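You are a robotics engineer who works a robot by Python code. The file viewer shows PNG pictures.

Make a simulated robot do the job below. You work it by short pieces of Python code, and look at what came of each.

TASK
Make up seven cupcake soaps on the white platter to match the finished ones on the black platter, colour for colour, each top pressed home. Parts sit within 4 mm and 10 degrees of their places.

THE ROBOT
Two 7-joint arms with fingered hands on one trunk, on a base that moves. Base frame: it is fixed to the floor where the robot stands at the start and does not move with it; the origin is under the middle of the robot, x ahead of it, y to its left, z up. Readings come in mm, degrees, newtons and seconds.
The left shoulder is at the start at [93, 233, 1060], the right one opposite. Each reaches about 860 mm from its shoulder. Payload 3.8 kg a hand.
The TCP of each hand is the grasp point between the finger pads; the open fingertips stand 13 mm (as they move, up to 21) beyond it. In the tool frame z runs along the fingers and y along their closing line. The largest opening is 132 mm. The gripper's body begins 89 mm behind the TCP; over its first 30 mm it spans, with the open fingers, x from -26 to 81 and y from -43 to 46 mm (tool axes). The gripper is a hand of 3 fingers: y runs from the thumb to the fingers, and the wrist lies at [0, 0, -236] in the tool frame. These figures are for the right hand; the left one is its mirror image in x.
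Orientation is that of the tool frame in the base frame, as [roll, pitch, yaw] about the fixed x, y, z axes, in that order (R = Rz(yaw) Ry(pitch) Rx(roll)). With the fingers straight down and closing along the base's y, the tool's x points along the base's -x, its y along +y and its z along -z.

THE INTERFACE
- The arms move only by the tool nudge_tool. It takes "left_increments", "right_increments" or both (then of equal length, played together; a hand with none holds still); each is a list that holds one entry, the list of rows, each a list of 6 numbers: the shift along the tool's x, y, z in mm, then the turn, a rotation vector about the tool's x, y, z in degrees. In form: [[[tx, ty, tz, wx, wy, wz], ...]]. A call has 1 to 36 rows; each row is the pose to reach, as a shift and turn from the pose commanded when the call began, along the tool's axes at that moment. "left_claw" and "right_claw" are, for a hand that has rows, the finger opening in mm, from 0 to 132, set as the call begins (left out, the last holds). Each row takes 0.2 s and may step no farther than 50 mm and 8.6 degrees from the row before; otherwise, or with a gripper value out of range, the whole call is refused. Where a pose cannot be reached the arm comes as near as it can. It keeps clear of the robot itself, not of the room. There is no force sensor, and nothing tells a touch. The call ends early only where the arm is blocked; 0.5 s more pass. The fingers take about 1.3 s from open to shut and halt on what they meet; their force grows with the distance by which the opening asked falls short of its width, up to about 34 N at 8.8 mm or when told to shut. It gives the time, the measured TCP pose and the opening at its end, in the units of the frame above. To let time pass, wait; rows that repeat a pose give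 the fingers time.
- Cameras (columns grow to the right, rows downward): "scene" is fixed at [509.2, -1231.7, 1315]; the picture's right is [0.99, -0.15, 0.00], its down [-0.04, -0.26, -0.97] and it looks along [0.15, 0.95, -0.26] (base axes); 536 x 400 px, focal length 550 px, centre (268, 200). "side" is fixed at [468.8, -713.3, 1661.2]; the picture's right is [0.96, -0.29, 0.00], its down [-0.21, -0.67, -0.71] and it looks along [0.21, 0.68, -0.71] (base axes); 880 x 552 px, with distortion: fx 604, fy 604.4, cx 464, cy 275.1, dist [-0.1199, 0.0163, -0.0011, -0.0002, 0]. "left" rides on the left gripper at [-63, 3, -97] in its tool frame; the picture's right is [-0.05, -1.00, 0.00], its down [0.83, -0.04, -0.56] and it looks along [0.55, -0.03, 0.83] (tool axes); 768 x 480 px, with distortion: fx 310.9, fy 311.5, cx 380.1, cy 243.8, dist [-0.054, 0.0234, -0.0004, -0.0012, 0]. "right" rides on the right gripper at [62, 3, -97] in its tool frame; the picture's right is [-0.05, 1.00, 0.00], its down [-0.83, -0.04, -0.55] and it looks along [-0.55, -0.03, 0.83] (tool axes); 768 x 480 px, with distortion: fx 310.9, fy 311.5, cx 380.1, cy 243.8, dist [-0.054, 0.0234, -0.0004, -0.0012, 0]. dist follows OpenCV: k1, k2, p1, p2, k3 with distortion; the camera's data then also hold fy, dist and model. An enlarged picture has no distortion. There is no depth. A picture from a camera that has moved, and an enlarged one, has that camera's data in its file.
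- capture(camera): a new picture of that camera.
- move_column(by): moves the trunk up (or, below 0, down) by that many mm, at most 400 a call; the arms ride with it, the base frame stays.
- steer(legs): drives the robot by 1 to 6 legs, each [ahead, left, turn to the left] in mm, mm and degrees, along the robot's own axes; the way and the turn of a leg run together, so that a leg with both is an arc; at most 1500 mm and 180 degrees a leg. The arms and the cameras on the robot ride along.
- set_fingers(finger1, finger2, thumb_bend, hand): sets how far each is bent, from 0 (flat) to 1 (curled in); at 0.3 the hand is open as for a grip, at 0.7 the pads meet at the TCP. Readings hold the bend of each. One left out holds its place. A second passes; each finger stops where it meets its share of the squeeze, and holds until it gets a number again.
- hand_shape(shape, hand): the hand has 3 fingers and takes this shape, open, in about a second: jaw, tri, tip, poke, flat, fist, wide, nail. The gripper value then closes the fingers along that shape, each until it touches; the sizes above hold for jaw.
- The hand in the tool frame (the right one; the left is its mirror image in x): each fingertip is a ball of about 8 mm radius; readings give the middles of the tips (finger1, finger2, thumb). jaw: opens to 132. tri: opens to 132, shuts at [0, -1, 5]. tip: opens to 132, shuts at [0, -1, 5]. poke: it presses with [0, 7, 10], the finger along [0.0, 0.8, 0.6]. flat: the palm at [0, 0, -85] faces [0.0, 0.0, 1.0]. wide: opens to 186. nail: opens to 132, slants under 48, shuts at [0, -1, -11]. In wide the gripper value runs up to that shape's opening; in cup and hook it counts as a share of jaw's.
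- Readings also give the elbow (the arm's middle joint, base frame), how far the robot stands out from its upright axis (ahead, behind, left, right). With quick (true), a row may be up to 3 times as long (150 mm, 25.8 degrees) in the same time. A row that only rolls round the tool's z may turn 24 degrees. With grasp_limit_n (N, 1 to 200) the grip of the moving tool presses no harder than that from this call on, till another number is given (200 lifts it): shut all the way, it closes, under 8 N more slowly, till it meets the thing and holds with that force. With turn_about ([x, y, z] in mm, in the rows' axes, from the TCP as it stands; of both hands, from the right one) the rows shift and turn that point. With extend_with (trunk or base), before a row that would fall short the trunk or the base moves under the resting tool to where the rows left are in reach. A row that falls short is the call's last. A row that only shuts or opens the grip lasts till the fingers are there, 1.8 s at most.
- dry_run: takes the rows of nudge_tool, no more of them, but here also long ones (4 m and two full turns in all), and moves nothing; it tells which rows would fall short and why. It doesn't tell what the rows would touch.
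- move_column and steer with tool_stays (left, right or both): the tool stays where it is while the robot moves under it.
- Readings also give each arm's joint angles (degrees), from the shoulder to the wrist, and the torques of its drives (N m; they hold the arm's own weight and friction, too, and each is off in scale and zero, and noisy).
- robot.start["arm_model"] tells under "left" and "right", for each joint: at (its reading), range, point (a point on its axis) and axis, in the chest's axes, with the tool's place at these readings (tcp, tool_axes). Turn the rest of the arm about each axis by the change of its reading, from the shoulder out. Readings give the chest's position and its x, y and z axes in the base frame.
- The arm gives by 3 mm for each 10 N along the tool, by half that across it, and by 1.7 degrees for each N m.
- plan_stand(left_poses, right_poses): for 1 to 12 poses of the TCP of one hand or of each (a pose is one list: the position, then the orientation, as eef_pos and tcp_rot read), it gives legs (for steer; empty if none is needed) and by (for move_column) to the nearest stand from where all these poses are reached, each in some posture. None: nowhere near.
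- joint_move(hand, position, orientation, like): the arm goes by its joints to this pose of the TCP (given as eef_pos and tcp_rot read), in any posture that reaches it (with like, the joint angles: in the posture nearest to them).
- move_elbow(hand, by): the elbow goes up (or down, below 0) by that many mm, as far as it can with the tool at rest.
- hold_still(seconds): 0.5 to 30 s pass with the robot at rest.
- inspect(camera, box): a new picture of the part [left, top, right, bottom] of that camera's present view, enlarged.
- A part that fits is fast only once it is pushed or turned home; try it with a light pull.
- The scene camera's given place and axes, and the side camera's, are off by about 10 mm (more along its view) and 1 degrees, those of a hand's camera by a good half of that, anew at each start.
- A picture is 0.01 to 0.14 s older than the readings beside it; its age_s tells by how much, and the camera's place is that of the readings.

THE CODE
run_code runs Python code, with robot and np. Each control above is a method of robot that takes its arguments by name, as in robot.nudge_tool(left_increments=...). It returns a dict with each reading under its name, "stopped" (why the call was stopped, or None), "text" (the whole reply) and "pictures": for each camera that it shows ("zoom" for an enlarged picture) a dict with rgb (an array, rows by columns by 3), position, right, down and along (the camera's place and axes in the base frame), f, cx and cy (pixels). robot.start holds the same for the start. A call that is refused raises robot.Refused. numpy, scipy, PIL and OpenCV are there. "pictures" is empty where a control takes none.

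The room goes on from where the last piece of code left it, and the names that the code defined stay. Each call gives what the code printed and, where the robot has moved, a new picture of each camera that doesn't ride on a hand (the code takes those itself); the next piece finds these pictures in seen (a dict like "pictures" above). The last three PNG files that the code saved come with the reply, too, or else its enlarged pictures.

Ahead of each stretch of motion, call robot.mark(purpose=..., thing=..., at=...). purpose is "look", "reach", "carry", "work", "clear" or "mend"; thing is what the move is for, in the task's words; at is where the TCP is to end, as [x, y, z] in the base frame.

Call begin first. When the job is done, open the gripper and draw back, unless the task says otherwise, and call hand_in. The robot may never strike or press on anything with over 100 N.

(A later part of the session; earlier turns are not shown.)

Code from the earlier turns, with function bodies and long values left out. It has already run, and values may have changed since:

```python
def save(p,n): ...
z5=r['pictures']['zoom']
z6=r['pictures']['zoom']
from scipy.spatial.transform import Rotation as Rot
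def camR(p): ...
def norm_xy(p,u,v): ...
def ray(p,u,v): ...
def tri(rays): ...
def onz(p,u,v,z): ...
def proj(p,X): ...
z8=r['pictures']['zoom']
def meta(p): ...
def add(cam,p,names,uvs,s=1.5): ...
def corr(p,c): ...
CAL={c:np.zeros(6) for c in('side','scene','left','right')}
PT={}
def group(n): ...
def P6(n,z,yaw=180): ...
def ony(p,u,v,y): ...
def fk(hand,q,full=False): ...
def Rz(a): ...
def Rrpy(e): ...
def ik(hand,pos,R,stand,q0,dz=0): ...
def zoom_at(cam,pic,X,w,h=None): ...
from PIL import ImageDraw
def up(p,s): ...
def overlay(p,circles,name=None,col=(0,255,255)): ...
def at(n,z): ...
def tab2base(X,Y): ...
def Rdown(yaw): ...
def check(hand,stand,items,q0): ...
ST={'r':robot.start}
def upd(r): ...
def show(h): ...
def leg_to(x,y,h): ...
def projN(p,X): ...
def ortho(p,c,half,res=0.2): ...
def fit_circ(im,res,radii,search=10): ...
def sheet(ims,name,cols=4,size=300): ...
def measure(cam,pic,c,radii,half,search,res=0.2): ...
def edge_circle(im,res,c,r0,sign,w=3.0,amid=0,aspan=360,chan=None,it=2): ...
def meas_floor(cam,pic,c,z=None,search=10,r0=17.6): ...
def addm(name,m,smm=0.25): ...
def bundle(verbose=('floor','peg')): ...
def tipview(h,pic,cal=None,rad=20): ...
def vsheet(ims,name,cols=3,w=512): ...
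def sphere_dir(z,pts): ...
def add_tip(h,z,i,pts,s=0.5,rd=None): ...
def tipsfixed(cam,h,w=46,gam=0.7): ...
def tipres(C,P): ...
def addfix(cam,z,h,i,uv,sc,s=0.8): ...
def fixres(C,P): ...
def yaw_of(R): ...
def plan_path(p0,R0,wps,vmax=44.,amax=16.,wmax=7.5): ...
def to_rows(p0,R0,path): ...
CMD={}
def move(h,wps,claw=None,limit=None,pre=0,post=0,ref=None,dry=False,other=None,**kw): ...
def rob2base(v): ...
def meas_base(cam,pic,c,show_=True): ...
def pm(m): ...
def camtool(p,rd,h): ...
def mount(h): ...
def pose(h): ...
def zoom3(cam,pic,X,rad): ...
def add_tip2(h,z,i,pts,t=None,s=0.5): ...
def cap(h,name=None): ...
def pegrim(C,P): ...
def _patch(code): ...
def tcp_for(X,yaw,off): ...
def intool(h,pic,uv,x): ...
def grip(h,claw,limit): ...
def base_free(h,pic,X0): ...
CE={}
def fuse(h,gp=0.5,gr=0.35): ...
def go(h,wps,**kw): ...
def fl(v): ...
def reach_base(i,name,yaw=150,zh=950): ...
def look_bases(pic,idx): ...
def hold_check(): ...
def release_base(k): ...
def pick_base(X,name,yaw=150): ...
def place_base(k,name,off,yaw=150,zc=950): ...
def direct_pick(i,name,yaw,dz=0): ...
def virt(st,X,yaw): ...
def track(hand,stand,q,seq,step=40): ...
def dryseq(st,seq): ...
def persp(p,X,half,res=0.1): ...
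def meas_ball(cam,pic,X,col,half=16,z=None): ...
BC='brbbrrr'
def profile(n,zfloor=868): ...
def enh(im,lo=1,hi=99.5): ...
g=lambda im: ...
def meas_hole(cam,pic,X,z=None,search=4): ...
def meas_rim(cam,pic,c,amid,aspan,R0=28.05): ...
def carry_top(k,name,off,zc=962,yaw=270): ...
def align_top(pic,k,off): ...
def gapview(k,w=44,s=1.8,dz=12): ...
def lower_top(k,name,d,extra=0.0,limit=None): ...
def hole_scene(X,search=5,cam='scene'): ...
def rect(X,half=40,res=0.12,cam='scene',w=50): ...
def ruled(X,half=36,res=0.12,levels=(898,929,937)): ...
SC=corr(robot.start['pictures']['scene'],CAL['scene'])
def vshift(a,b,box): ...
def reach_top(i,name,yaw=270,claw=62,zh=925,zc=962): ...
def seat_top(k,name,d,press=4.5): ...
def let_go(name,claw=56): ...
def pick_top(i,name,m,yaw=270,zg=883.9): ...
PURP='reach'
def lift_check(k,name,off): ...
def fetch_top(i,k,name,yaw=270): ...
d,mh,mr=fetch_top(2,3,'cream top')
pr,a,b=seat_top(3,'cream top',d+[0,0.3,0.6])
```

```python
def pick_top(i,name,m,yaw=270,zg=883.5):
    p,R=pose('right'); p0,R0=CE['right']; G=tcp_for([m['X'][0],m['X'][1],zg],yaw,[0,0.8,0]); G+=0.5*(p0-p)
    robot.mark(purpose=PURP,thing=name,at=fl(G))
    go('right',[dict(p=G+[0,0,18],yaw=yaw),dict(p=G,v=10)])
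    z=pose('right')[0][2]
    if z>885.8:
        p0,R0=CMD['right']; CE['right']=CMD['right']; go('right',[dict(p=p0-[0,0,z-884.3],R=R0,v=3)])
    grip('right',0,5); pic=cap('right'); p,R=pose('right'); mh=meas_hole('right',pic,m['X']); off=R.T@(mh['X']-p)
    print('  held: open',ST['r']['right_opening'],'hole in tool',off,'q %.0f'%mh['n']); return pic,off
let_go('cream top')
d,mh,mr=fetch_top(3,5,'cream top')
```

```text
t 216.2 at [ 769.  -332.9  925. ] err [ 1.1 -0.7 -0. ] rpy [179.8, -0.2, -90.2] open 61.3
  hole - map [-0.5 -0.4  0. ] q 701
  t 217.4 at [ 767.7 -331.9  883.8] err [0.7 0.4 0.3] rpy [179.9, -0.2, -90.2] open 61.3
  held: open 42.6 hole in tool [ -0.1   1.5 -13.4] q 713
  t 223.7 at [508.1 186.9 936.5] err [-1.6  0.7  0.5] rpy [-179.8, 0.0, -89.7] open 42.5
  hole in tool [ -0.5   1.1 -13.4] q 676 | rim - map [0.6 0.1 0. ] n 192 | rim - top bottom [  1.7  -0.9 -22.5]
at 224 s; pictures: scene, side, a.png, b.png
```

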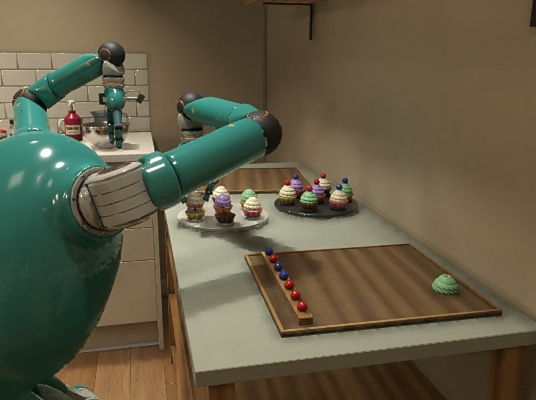

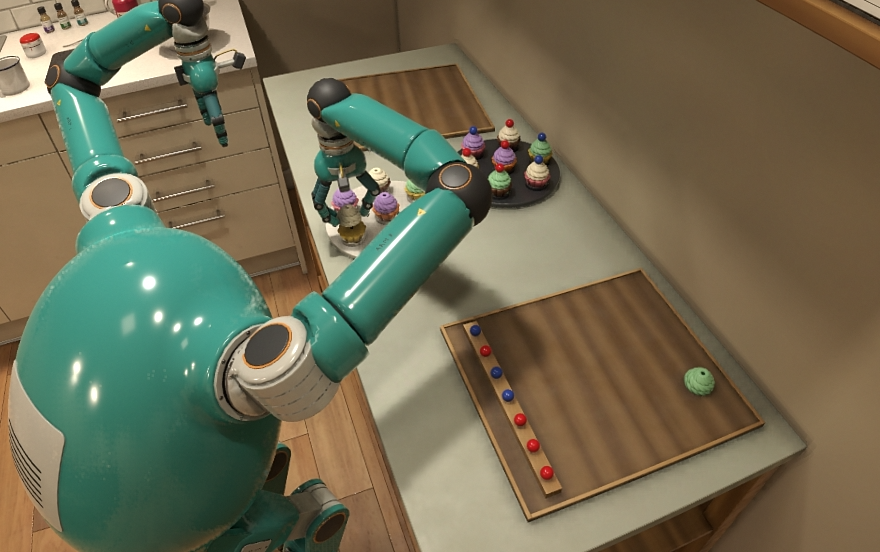

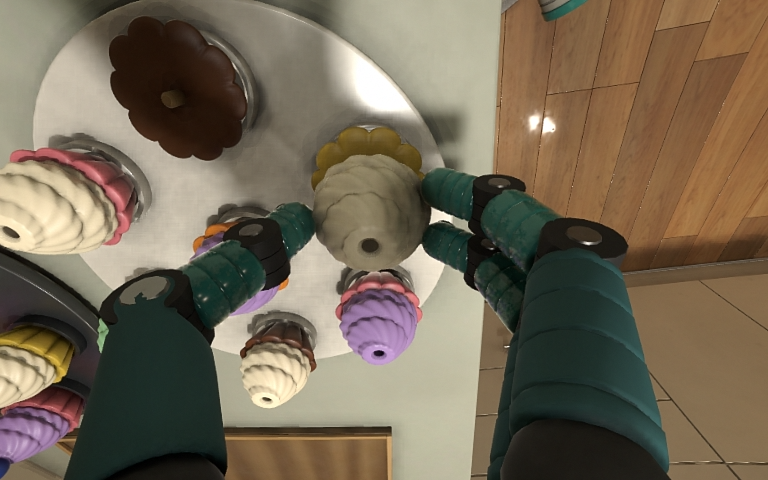

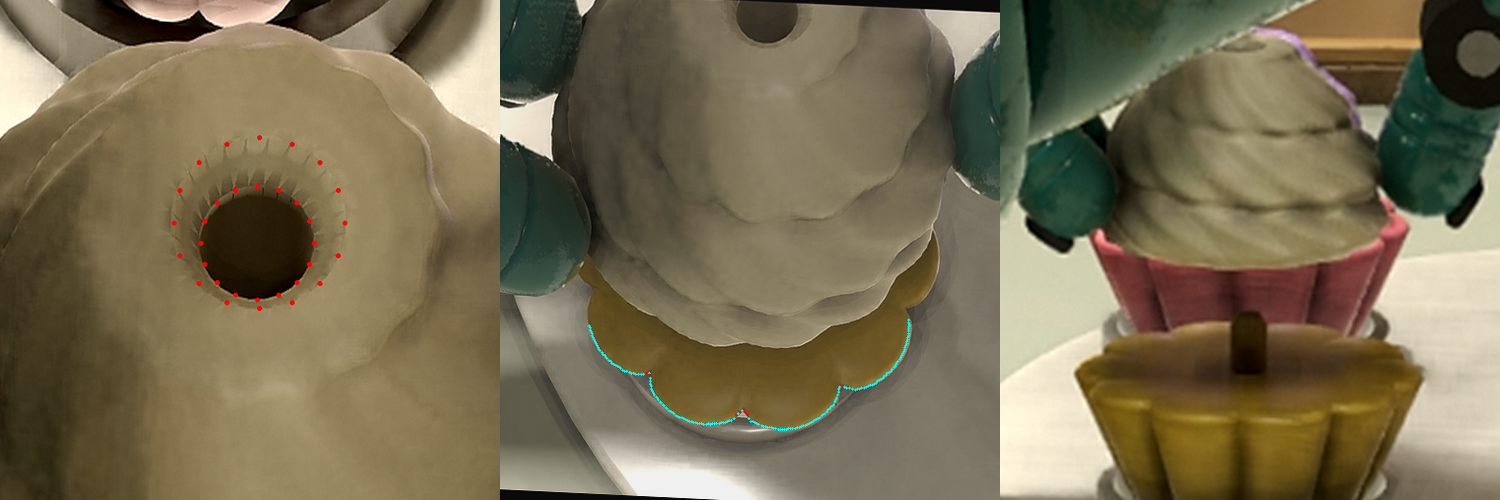

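```python
pr,a,b=seat_top(5,'cream top',d+[0,0.2,0.3]); save(pr,'a.png')
sheet([enh(a),enh(b),ruled(at('seat3',914))],'b.png',3,520)
p0=CE['right'][0]; X=at('top5',925)
go('right',[dict(p=[p0[0],p0[1],962],yaw=270,v=22,r=25),dict(p=[X[0],X[1],945],yaw=230,r=18),dict(p=X,v=16),dict(p=at('top5',883))],dry=True)
```

```text
lowered to [510.4 186.3 914.4] aim [510.6 185.9 914.9] torque [14.7, 3.72, 6.12]
  pressed to [509.6 185.9 914.3] aim [510.6 185.9 909.6] torque [11.01, 3.57, 3.37] open 41.1
  top moved dx -0.24 dz 0.24 (q 0.94)
23 rows; every row is in reach
right fingertips at the last pose, as now bent (base frame): [[948.0, -300.0, 877.0], [963.0, -281.0, 877.0], [999.0, -326.0, 878.0]]
at 227 s; pictures: scene, side, a.png, b.png
```

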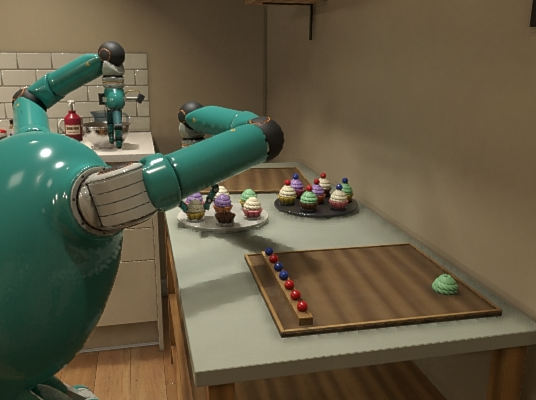

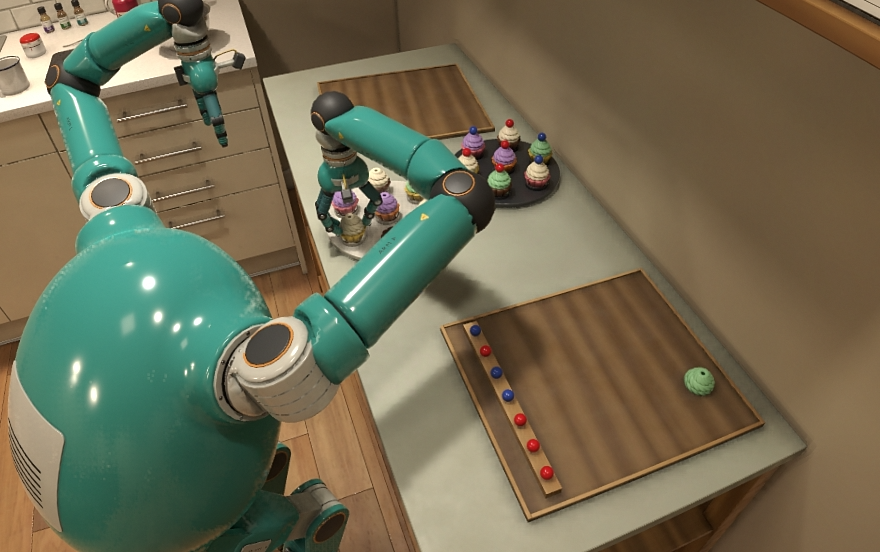

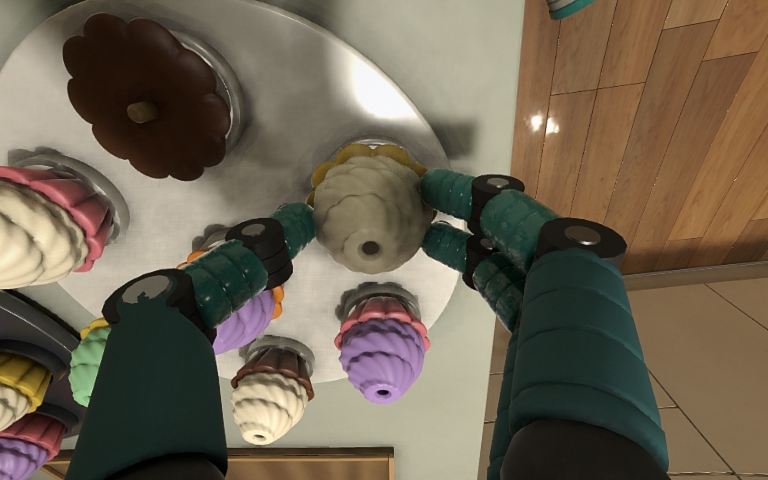

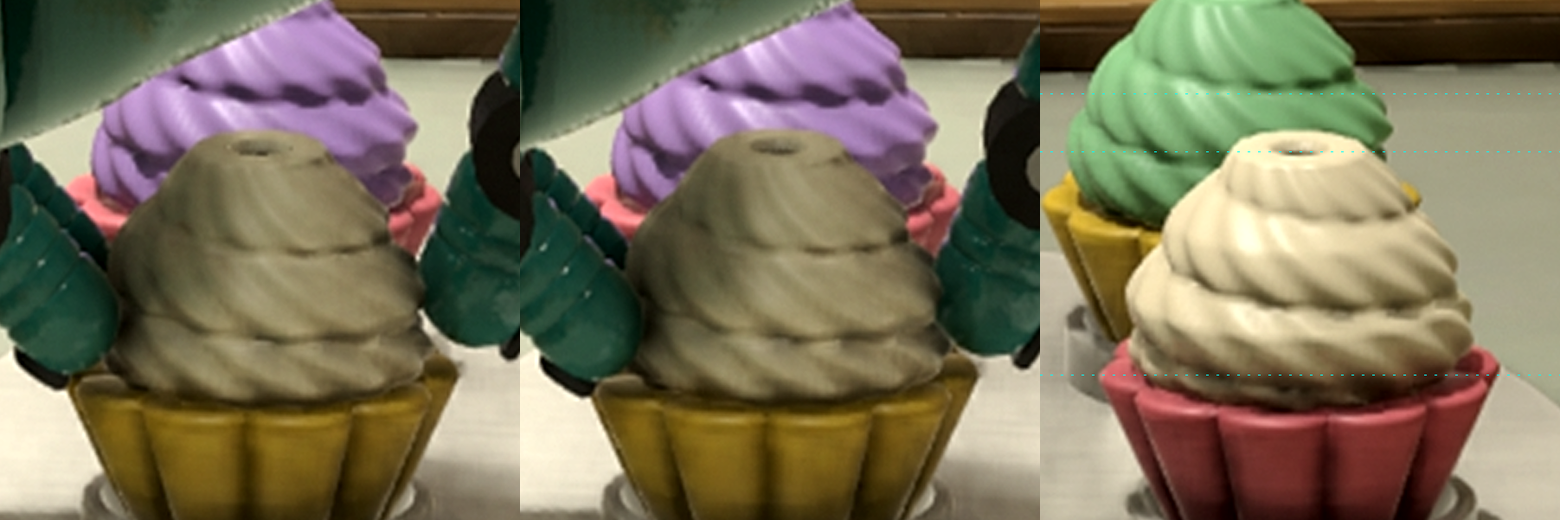

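```python
let_go('cream top')
d,mh,mr=fetch_top(5,4,'green top',218)
```

```text
t 233.0 at [ 975.2 -309.8  923.5] err [-2.2 -1.1 -1.5] rpy [-179.9, 0.0, -141.7] open 61.9
  hole - map [-2.1 -0.1  0. ] q 736
  t 234.3 at [ 976.6 -307.6  883.6] err [ 0.8  0.9 -0.3] rpy [-179.8, 0.1, -141.7] open 61.9
  held: open 41.3 hole in tool [  0.9   0.3 -14. ] q 743
  t 240.4 at [584.9 145.7 937.4] err [0. 2. 2.] rpy [179.6, 0.1, -90.3] open 40.9
  hole in tool [  0.8  -0.4 -14. ] q 705 | rim - map [-0.3  0.3  0. ] n 188 | rim - top bottom [ -0.8  -1.8 -24. ]
at 240 s; pictures: scene, side, a.png, b.png
```

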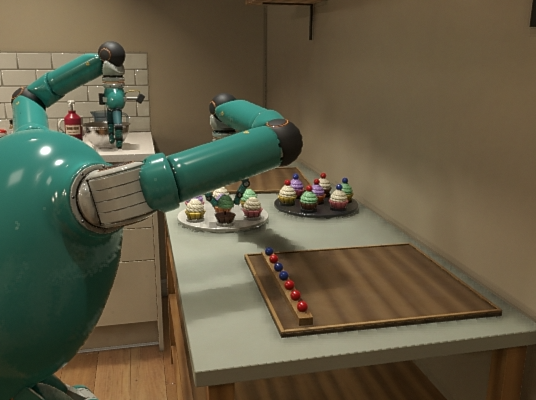

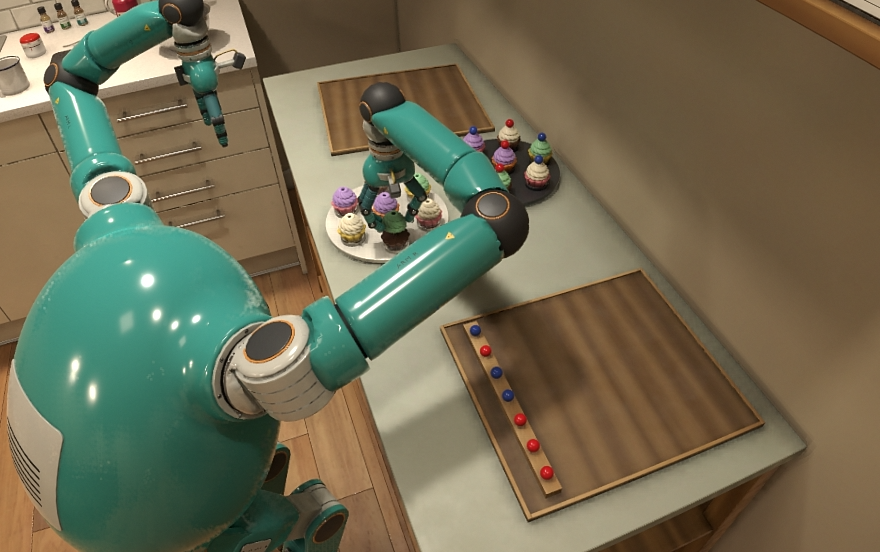

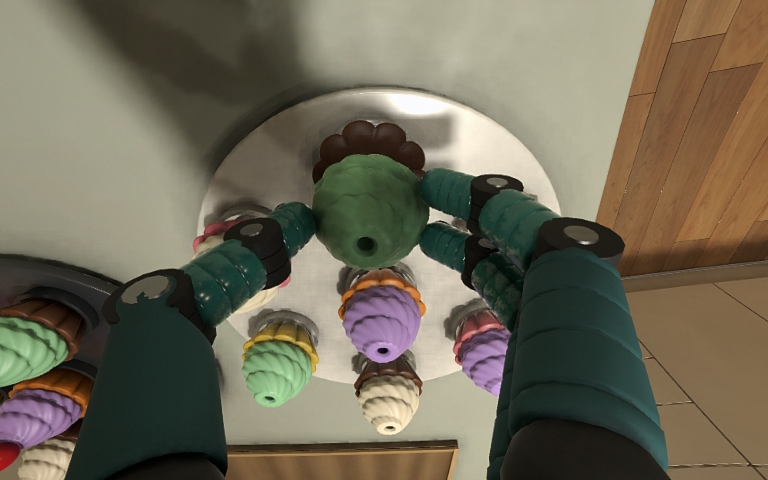

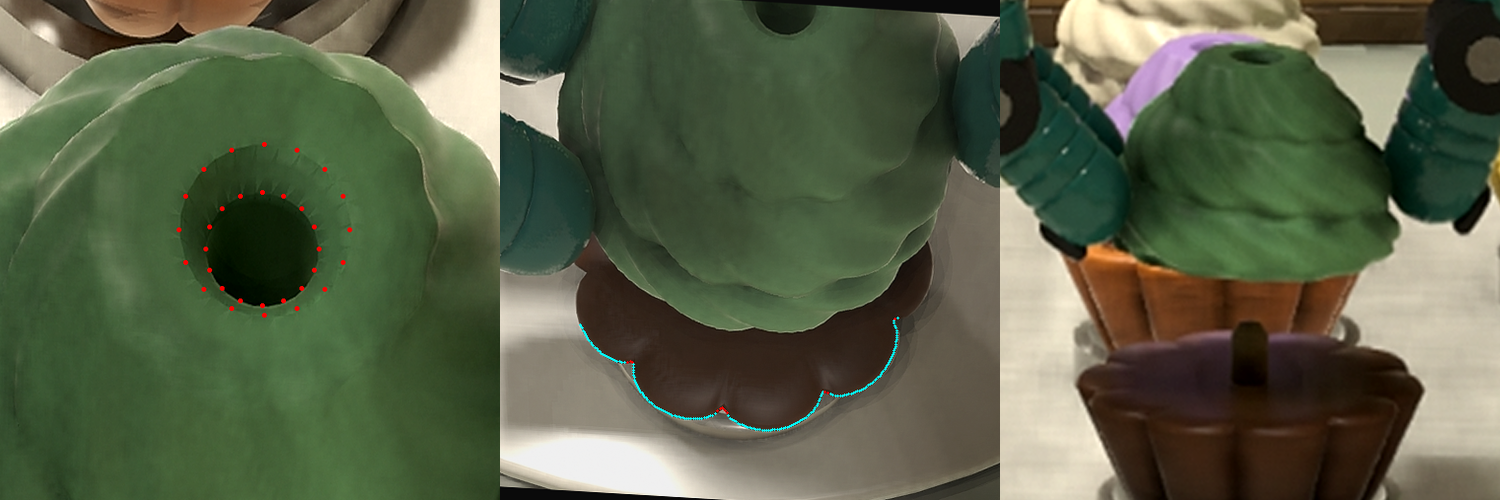

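```python
pr,a,b=seat_top(4,'green top',d+[0,-0.4,0.6]); save(pr,'a.png')
sheet([enh(a),enh(b),ruled(at('seat5',914))],'b.png',3,520)
```

```text
lowered to [584.8 143.  916.4] aim [584.  142.5 913.8] torque [14.16, 3.0, 5.92]
  pressed to [585.3 143.  914.4] aim [584.  142.5 908.5] torque [11.01, 2.07, 3.89] open 41.0
  top moved dx -0.48 dz -0.24 (q 0.86)
at 244 s; pictures: scene, side, a.png, b.png
```

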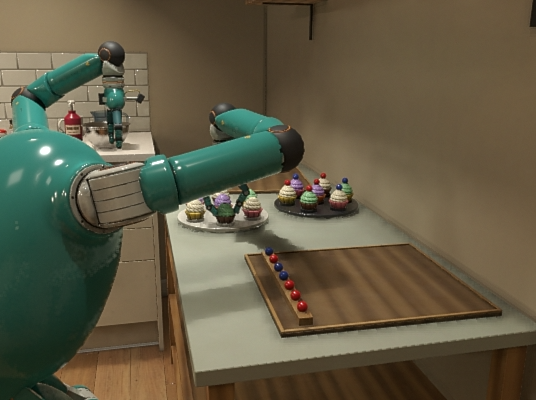

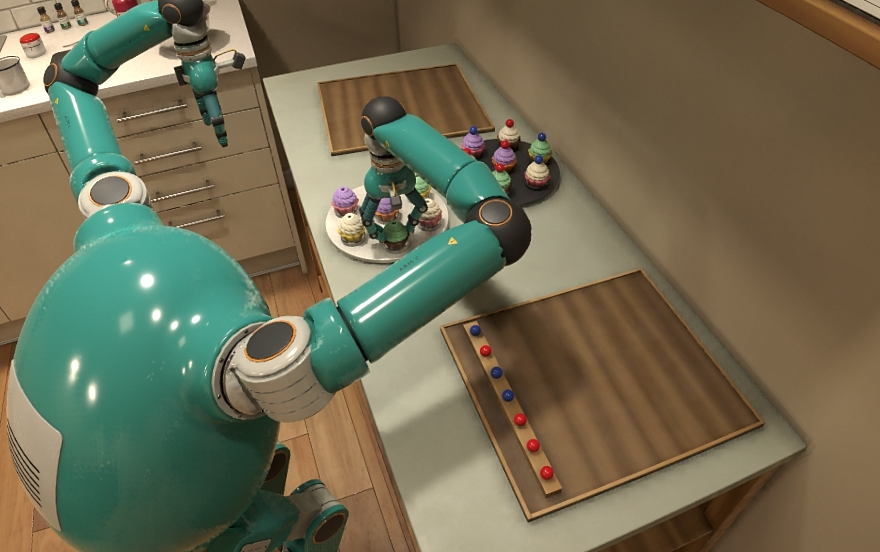

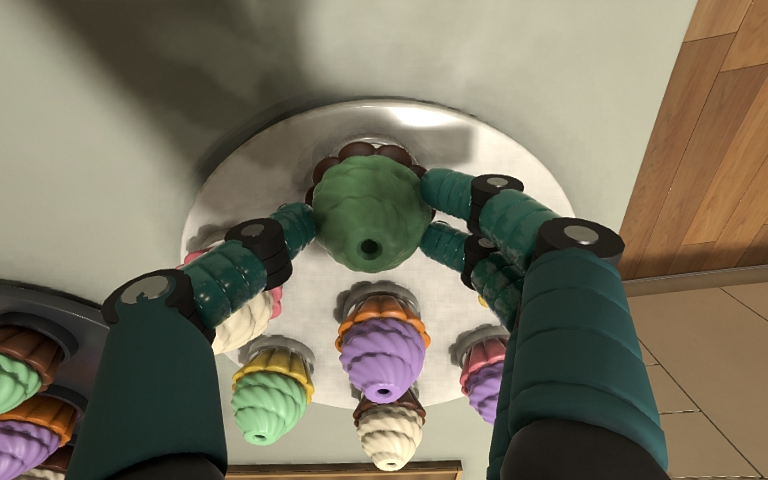

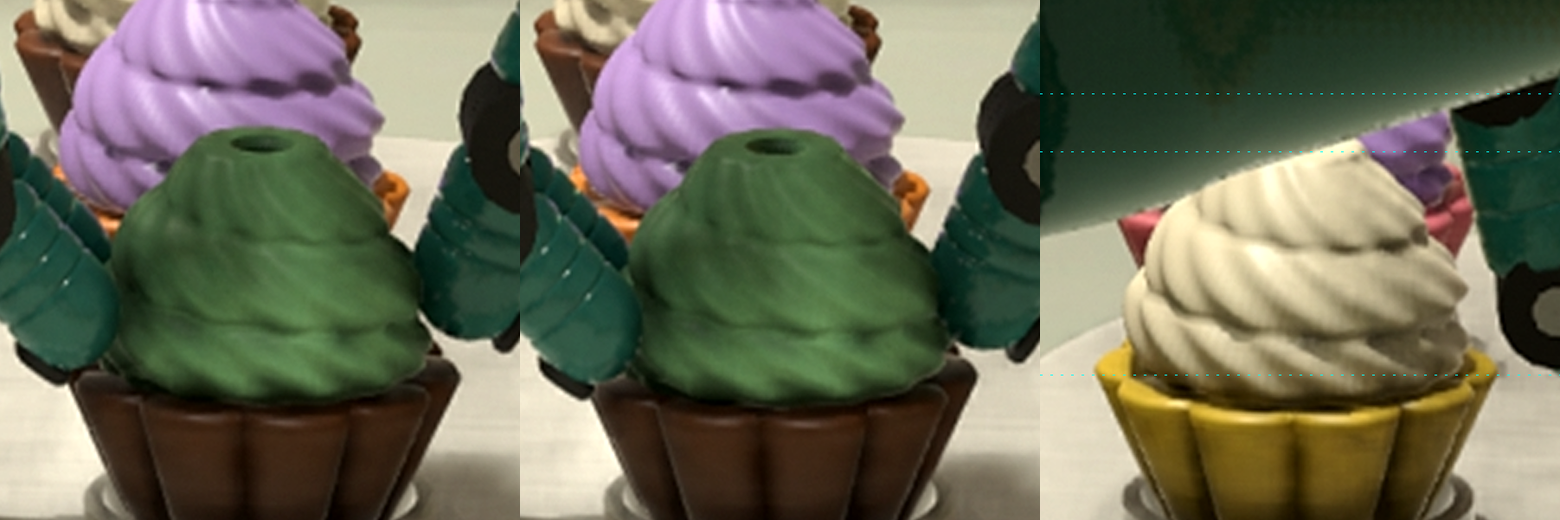

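```python
bundle(('berry','seat'))
q5=corr(z5,CAL['side']); q6=corr(z6,CAL['scene']); q8=corr(z8,CAL['right'])
print('rack corners',tri([ray(q6,181,358),ray(q8,118,153)]),tri([ray(q6,239,353),ray(q8,129,181)]),tri([ray(q5,177,58),ray(q8,643,106)]),tri([ray(q5,216,48),ray(q8,643,134)]))
let_go('green top')
BY=272
def reach_berry(i,zc=965,claw=30):
    name=('red' if BC[i]=='r' else 'blue')+' berry'; p0=CE['right'][0]; X=tcp_for(at('berry%d'%i,932),BY,[0,2.7,0])
    robot.mark(purpose='reach',thing=name,at=fl([X[0],X[1],897]))
    pic=go('right',[dict(p=[p0[0],p0[1],zc],R=CE['right'][1],v=22,r=22),dict(p=[X[0],X[1],955],yaw=BY,r=22),dict(p=X,v=16)],claw=claw)
    m=meas_ball('right',pic,PT['berry%d'%i],BC[i]); print('  berry - map',m['X']-PT['berry%d'%i],'r %.2f'%m['r'],'n',m['n'])
    return pic,m
# the fingers must clear the dome before they narrow: rise and travel open, narrow on the last stretch
p0=CE['right'][0]; X=tcp_for(at('berry0',940),BY,[0,2.7,0])
robot.mark(purpose='reach',thing='blue berry',at=fl([X[0],X[1],897]))
pr=go('right',[dict(p=[p0[0],p0[1],965],yaw=270,v=22,r=22),dict(p=[X[0],X[1],958],yaw=BY,r=18),dict(p=X,v=16)]); save(pr,'a.png')
m=meas_ball('right',pr,PT['berry0'],'b'); print(m['X']-PT['berry0'],m['r'],m['n']); m['I'].save('b.png')
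```

```text
left [-6.37, 6.83, -6.38, 0.31, 0.33, 0.17] sd [0.53, 0.52, 0.54, 0.2, 0.18, 0.11]
right [4.58, 5.51, -3.59, 0.02, -0.05, -0.14] sd [0.39, 0.36, 0.5, 0.09, 0.08, 0.07]
berry0 [ 662.9 -115.6  890.3] [0.4 0.4 0.6]
berry1 [ 666.1 -160.5  890.3] [0.4 0.4 0.6]
berry2 [ 669.1 -205.4  890.3] [0.4 0.4 0.6]
berry3 [ 672.1 -250.2  890.4] [0.4 0.4 0.6]
berry4 [ 675.4 -295.2  890.3] [0.5 0.5 0.6]
berry5 [ 678.5 -340.2  890.3] [0.5 0.6 0.6]
berry6 [ 681.7 -385.   890.3] [0.6 0.6 0.6]
seat0 [508.  274.6 897.9] [0.5 0.5 0.9]
seat1 [583.8 319.1 897.9] [0.6 0.6 0.9]
seat2 [660.  274.9 897.9] [0.5 0.5 0.9]
seat3 [660.7 187.4 897.9] [0.6 0.5 0.9]
seat4 [584.5 142.7 897.9] [0.6 0.5 0.9]
seat5 [508.2 186.3 897.9] [0.6 0.6 0.9]
seat6 [584.4 230.8 897.9] [0.6 0.6 0.9]
rms/sigma 0.27 nuis rms 0.27
rack corners (array([ 670.6, -410.2,  881.4]), [0.8, 0.8]) (array([ 694.9, -409.4,  882. ]), [0.3, 0.3]) (array([649.4, -90.9, 880.9]), [0.4, 0.4]) (array([673.3, -89.5, 880.4]), [0.1, 0.1])
  t 248.0 at [ 666.5 -115.5  938.9] err [ 1.  -0.1 -1.1] rpy [-179.7, 0.1, -87.8] open 57.9
[ 0.4 -0.7 -0.3] 9.410752553881569 103
at 248 s; pictures: scene, side, a.png, b.png
```

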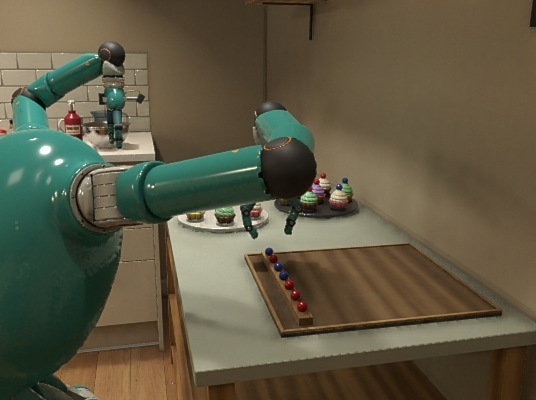

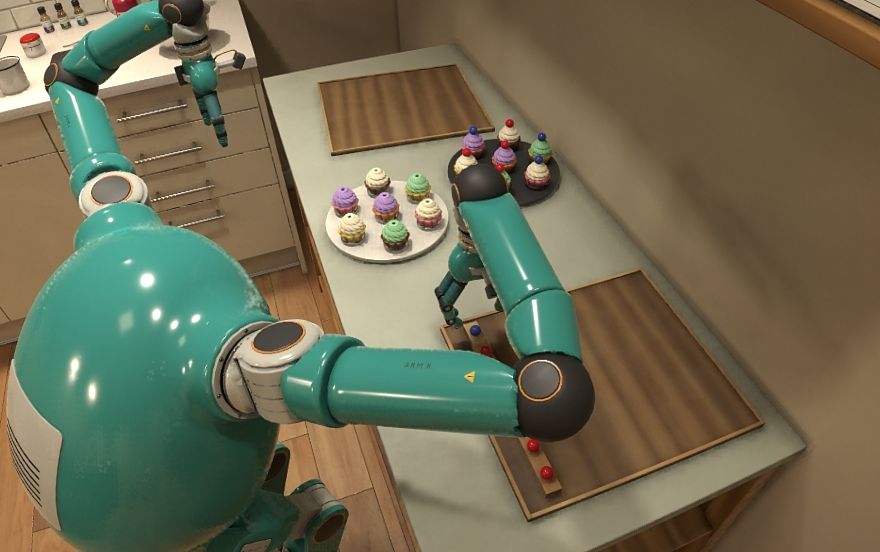

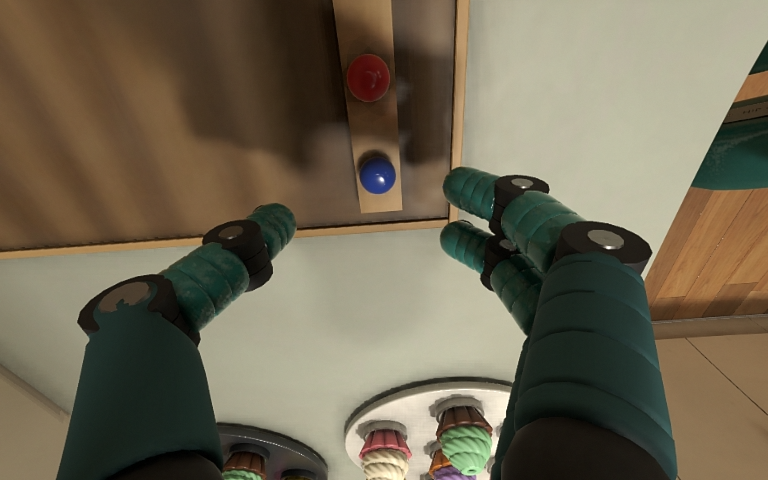

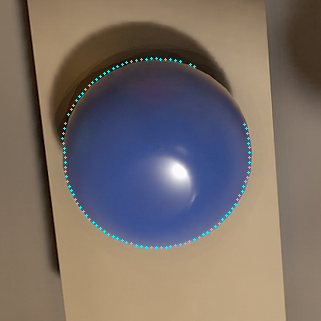

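```python
addm('berry0',m)
def ball_xy(m,z):
    o=m['o']; return o+(m['X']-o)*(z-o[2])/(m['X'][2]-o[2])
ZB=PT['berry0'][2]
def pick_berry(i,m,zg=896.8,claw=None):
    name=('red' if BC[i]=='r' else 'blue')+' berry'
    p,R=pose('right'); p0,R0=CE['right']; X=ball_xy(m,ZB); G=tcp_for([X[0],X[1],zg],BY,[0,2.5,0]); G[:2]+=(p0-p)[:2]; G[2]+=0.5*(p0-p)[2]
    robot.mark(purpose='reach',thing=name,at=fl(G))
    go('right',[dict(p=G+[0,0,18],yaw=BY),dict(p=G,v=10)],claw=claw)
    grip('right',0,5); pic=cap('right'); p,R=pose('right'); mb=meas_ball('right',pic,X,BC[i]); off=R.T@(ball_xy(mb,ZB)-p)
    print('  held: open',ST['r']['right_opening'],'tips',ST['r']['right_fingertips'],'berry in tool',off,'r %.2f'%mb['r'],'n',mb['n']); return pic,off,mb
pr,off,mb=pick_berry(0,m,claw=30); save(pr,'a.png'); mb['I'].save('c.png')
enh(up(zoom_at('scene',SC,PT['berry0']+[0,0,4],40),1.8)['rgb']).save('b.png')
```

```text
t 249.4 at [ 665.4 -115.9  898.7] err [0.1 0.3 1.6] rpy [-179.7, 0.1, -87.8] open 31.5
  held: open 10.2 tips [[11.7, 10.5, 4.6], [-11.6, 14.4, 4.9], [-0.4, -14.6, 3.8]] berry in tool [-0.7  2.4  8.2] r 9.49 n 62
at 251 s; pictures: scene, side, a.png, c.png, b.png
```

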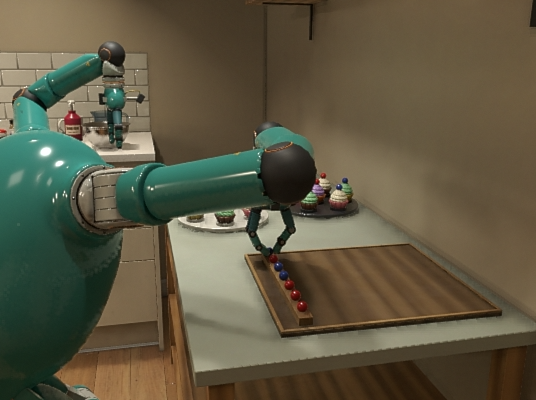

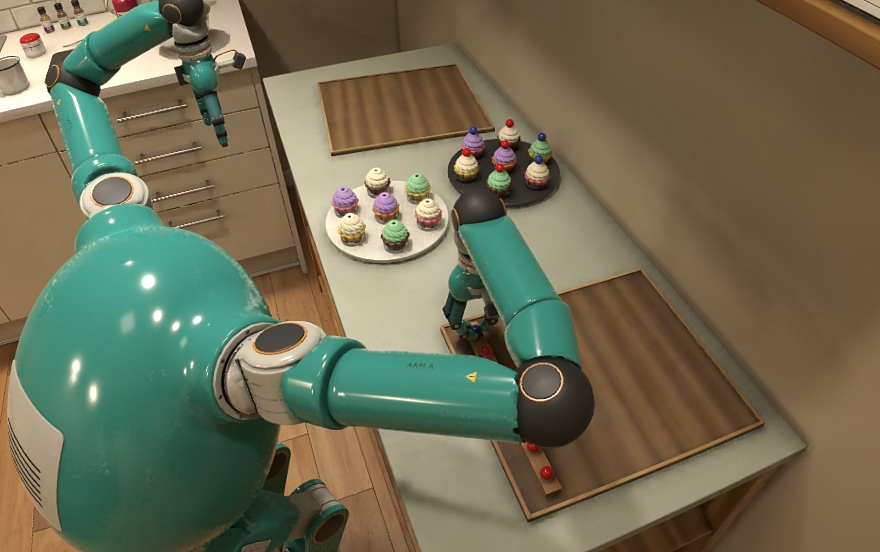

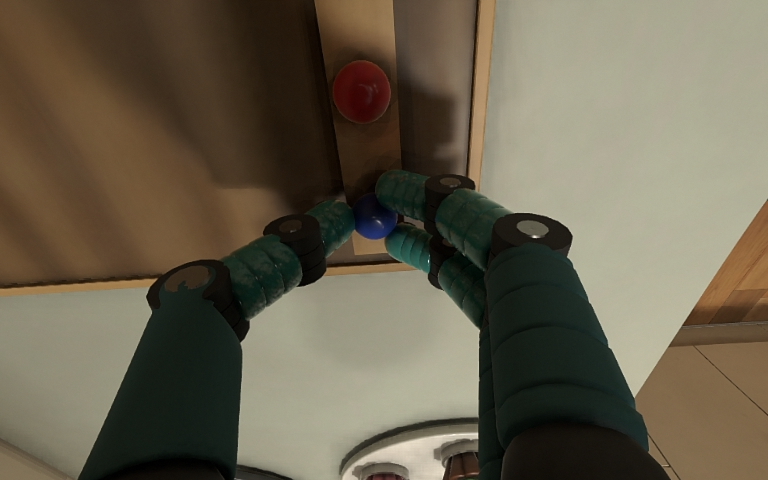

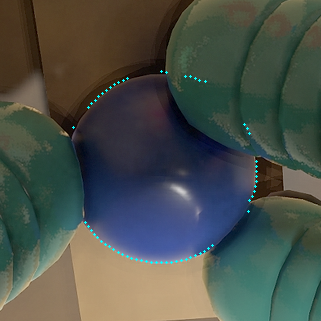

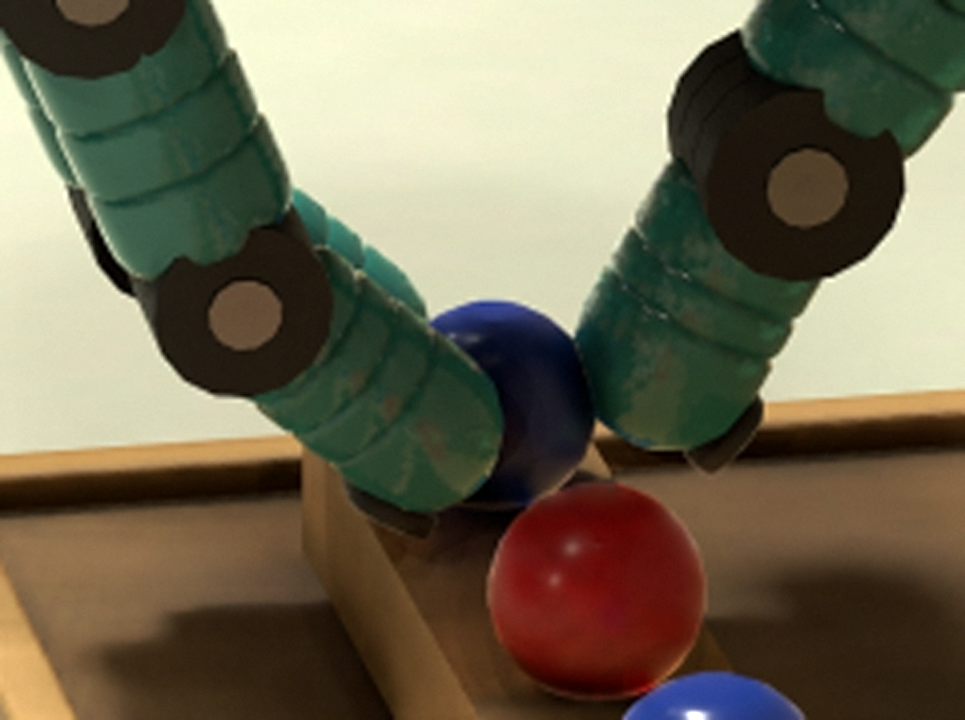

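```python
p0,R0=CE['right']; robot.mark(purpose='carry',thing='blue berry',at=fl(at('seat2',945)))
pr=go('right',[dict(p=p0+[0,0,26],R=R0,v=7)]); save(pr,'a.png'); p,R=pose('right'); show('right')
mb=meas_ball('right',pr,p+R@off,'b'); print(R.T@(mb['X']-p),mb['r'],mb['n'])
enh(up(zoom_at('scene',SC,p+[0,0,-16],44),1.8)['rgb']).save('b.png')
```

```text
t 253.8 at [ 666.6 -116.2  924. ] err [ 1.3 -0.2  0.1] rpy [-179.7, 0.1, -87.8] open 0.0
t 253.8 right [666.9, -116.2, 923.8] [-179.7, 0.1, -87.8] open 0.0 tips [[11.4, 3.0, 5.6], [-11.9, 3.8, 3.5], [0.2, -5.5, 2.9]] q [112.4, 96.6, -64.8, 127.9, -70.8, 93.0, 89.2] base [176.5, -94.1, 31.7] chest [218.6, -67.8, 1047.2]
[-7.4  3.1  4.7] 8.579851861413218 37
at 254 s; pictures: scene, side, a.png, b.png
```

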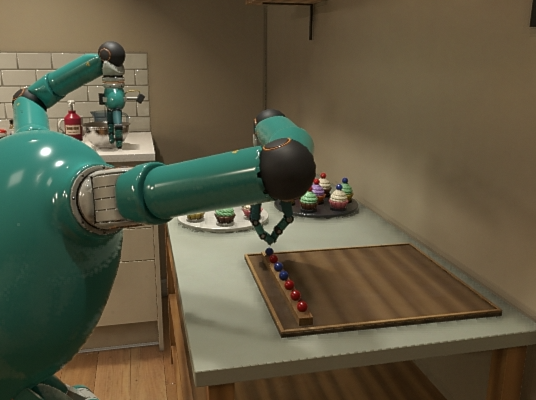

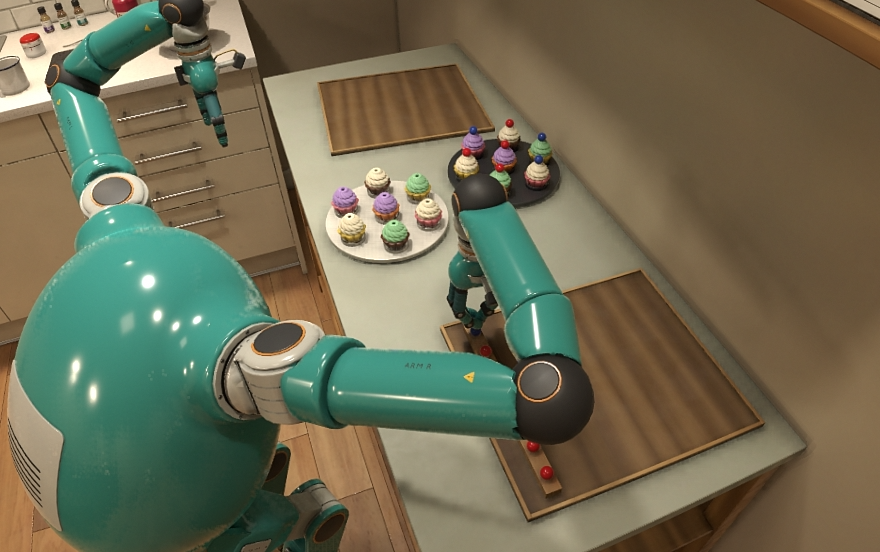

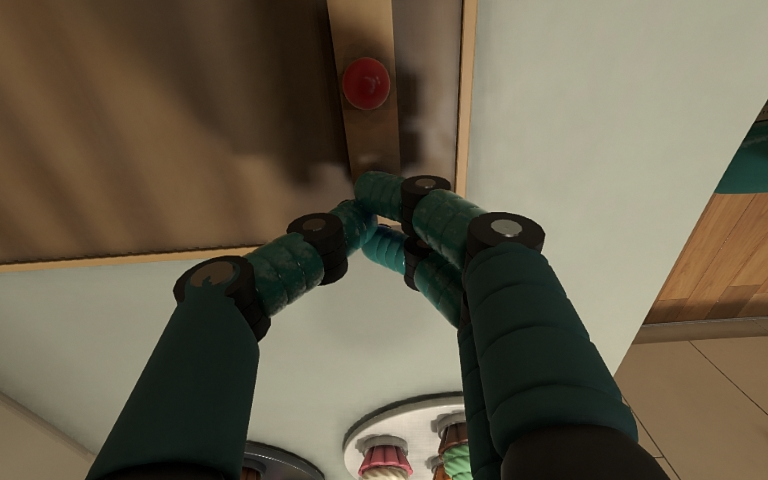

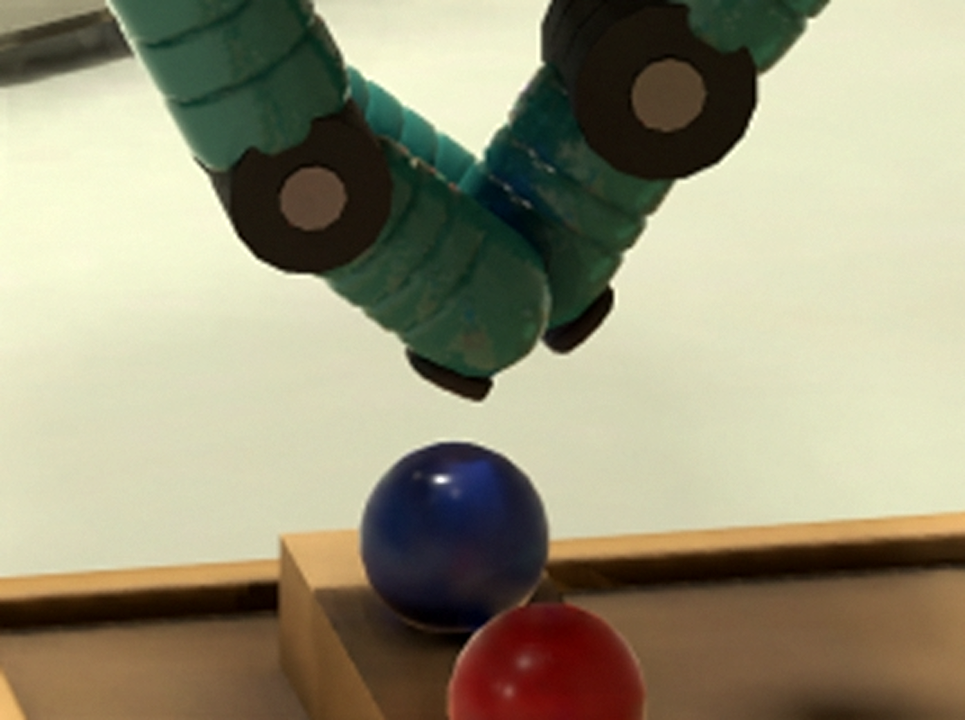

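```python
RB=Rdown(BY)@Rot.from_euler('x',-7,degrees=True).as_matrix()
BOFF=np.array([0,2.4,3.7])
Xb=ball_xy(m,ZB); print(Xb,PT['berry0'])
G=0.5*(Xb+PT['berry0'])-RB@BOFF; print(G)
robot.mark(purpose='mend',thing='blue berry that slipped',at=fl(G))
pr=go('right',[dict(p=G+[0,0,22],R=RB,v=5,r=4),dict(p=G,v=8)],claw=28,limit=8); p,R=pose('right'); show('right')
mb=meas_ball('right',pr,PT['berry0'],'b'); print('in tool',R.T@(ball_xy(mb,ZB)-p),mb['r'],mb['n']); save(pr,'a.png')
def sideview(X,name=None,half=30):
    I=enh(rect(X,half,0.07,w=44)); D=ImageDraw.Draw(I); n=I.size[0]
    for x in range(0,n,14): D.line([x,n/2,x+3,n/2],fill=(0,255,255))
    if name: I.save(name)
    return I
sideview(PT['berry0'],'b.png')
```

```text
[ 663.2 -116.3  890.3] [ 662.9 -115.6  890.3]
[ 665.9 -115.8  893.7]
  t 257.9 at [ 665.7 -116.4  892.9] err [-0.1 -0.5 -0.8] rpy [173.0, 0.1, -88.4] open 26.5
t 257.9 right [665.6, -117.1, 892.8] [173.0, 0.1, -88.4] open 26.5 tips [[12.1, 22.1, 5.9], [-11.9, 21.9, 5.4], [0.5, -22.5, 3.3]] q [107.5, 95.5, -66.7, 123.9, -68.7, 90.2, 85.1] base [176.5, -94.1, 31.7] chest [218.6, -67.8, 1047.2]
in tool [-0.3  1.8  2.8] 9.200348948857473 98
at 258 s; pictures: scene, side, a.png, b.png
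```

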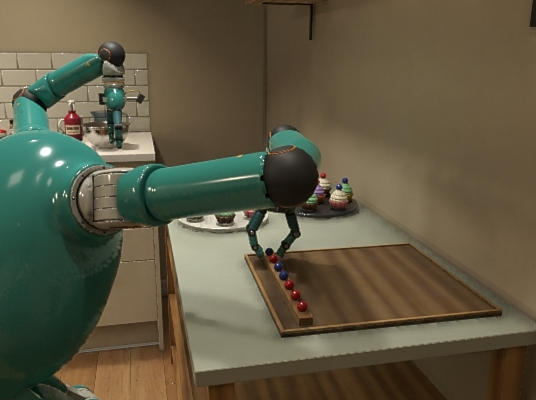

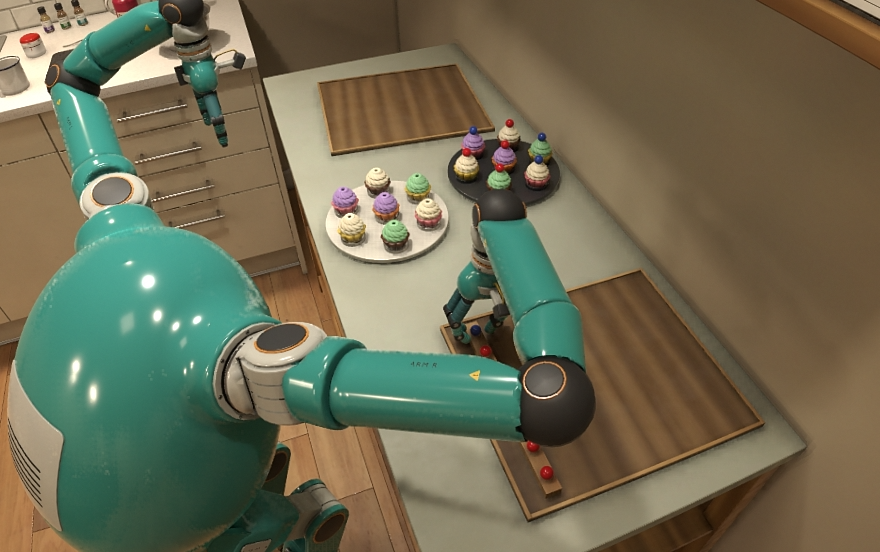

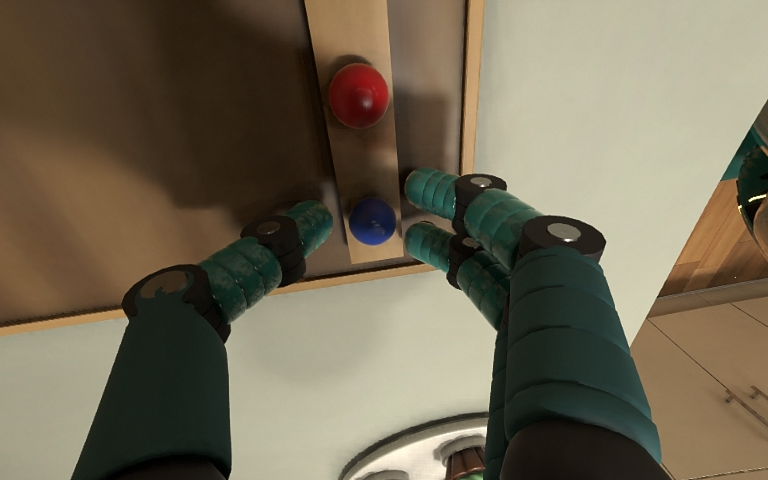

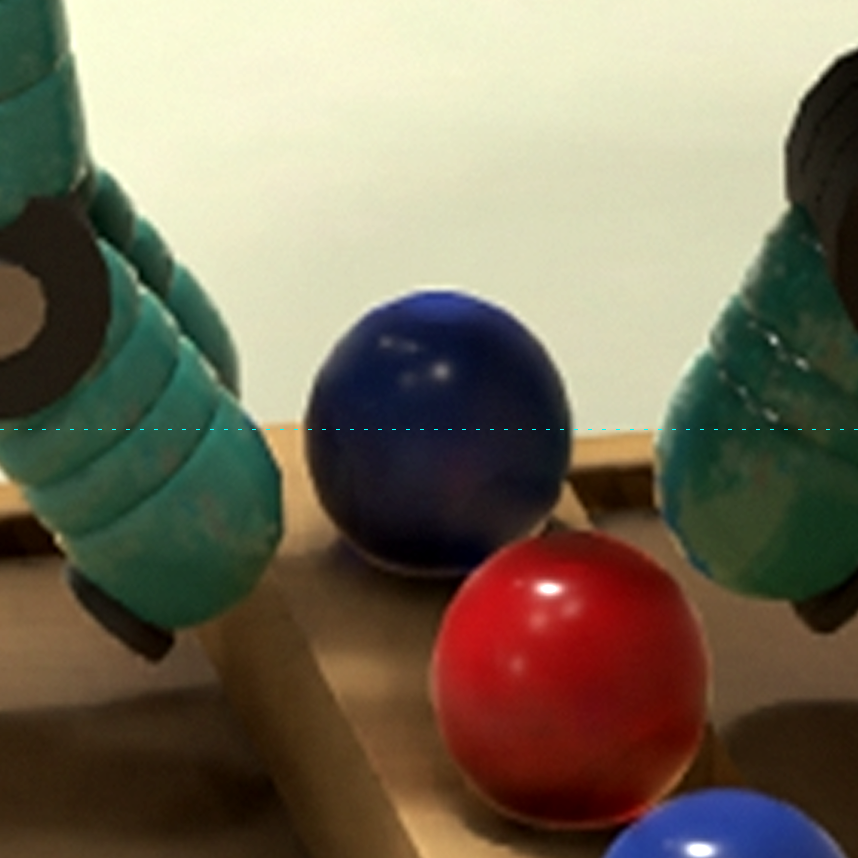

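```python
p0,R0=CE['right']
move('right',[dict(p=p0+[0,0,0.6],R=R0)],ref=(p0,R0),post=2,claw=8,limit=8); CE['right']=CMD['right']; pr=cap('right','a.png'); show('right'); p,R=pose('right')
mb=meas_ball('right',pr,PT['berry0'],'b'); off=R.T@(ball_xy(mb,ZB)-p); print('in tool',off,mb['r'],mb['n']); mb['I'].resize((640,640)).save('c.png')
sideview(PT['berry0'],'b.png')
```

```text
t 259.3 right [665.4, -116.2, 894.4] [173.0, 0.1, -88.4] open 12.5 tips [[12.5, 14.0, 5.0], [-11.5, 14.5, 4.5], [-0.2, -13.1, 2.9]] q [107.7, 95.5, -66.7, 123.9, -68.6, 90.4, 85.2] base [176.5, -94.1, 31.7] chest [218.5, -67.8, 1047.2]
in tool [-1.3  3.4  5. ] 9.397653430923388 68
at 259 s; pictures: scene, side, a.png, c.png, b.png
```

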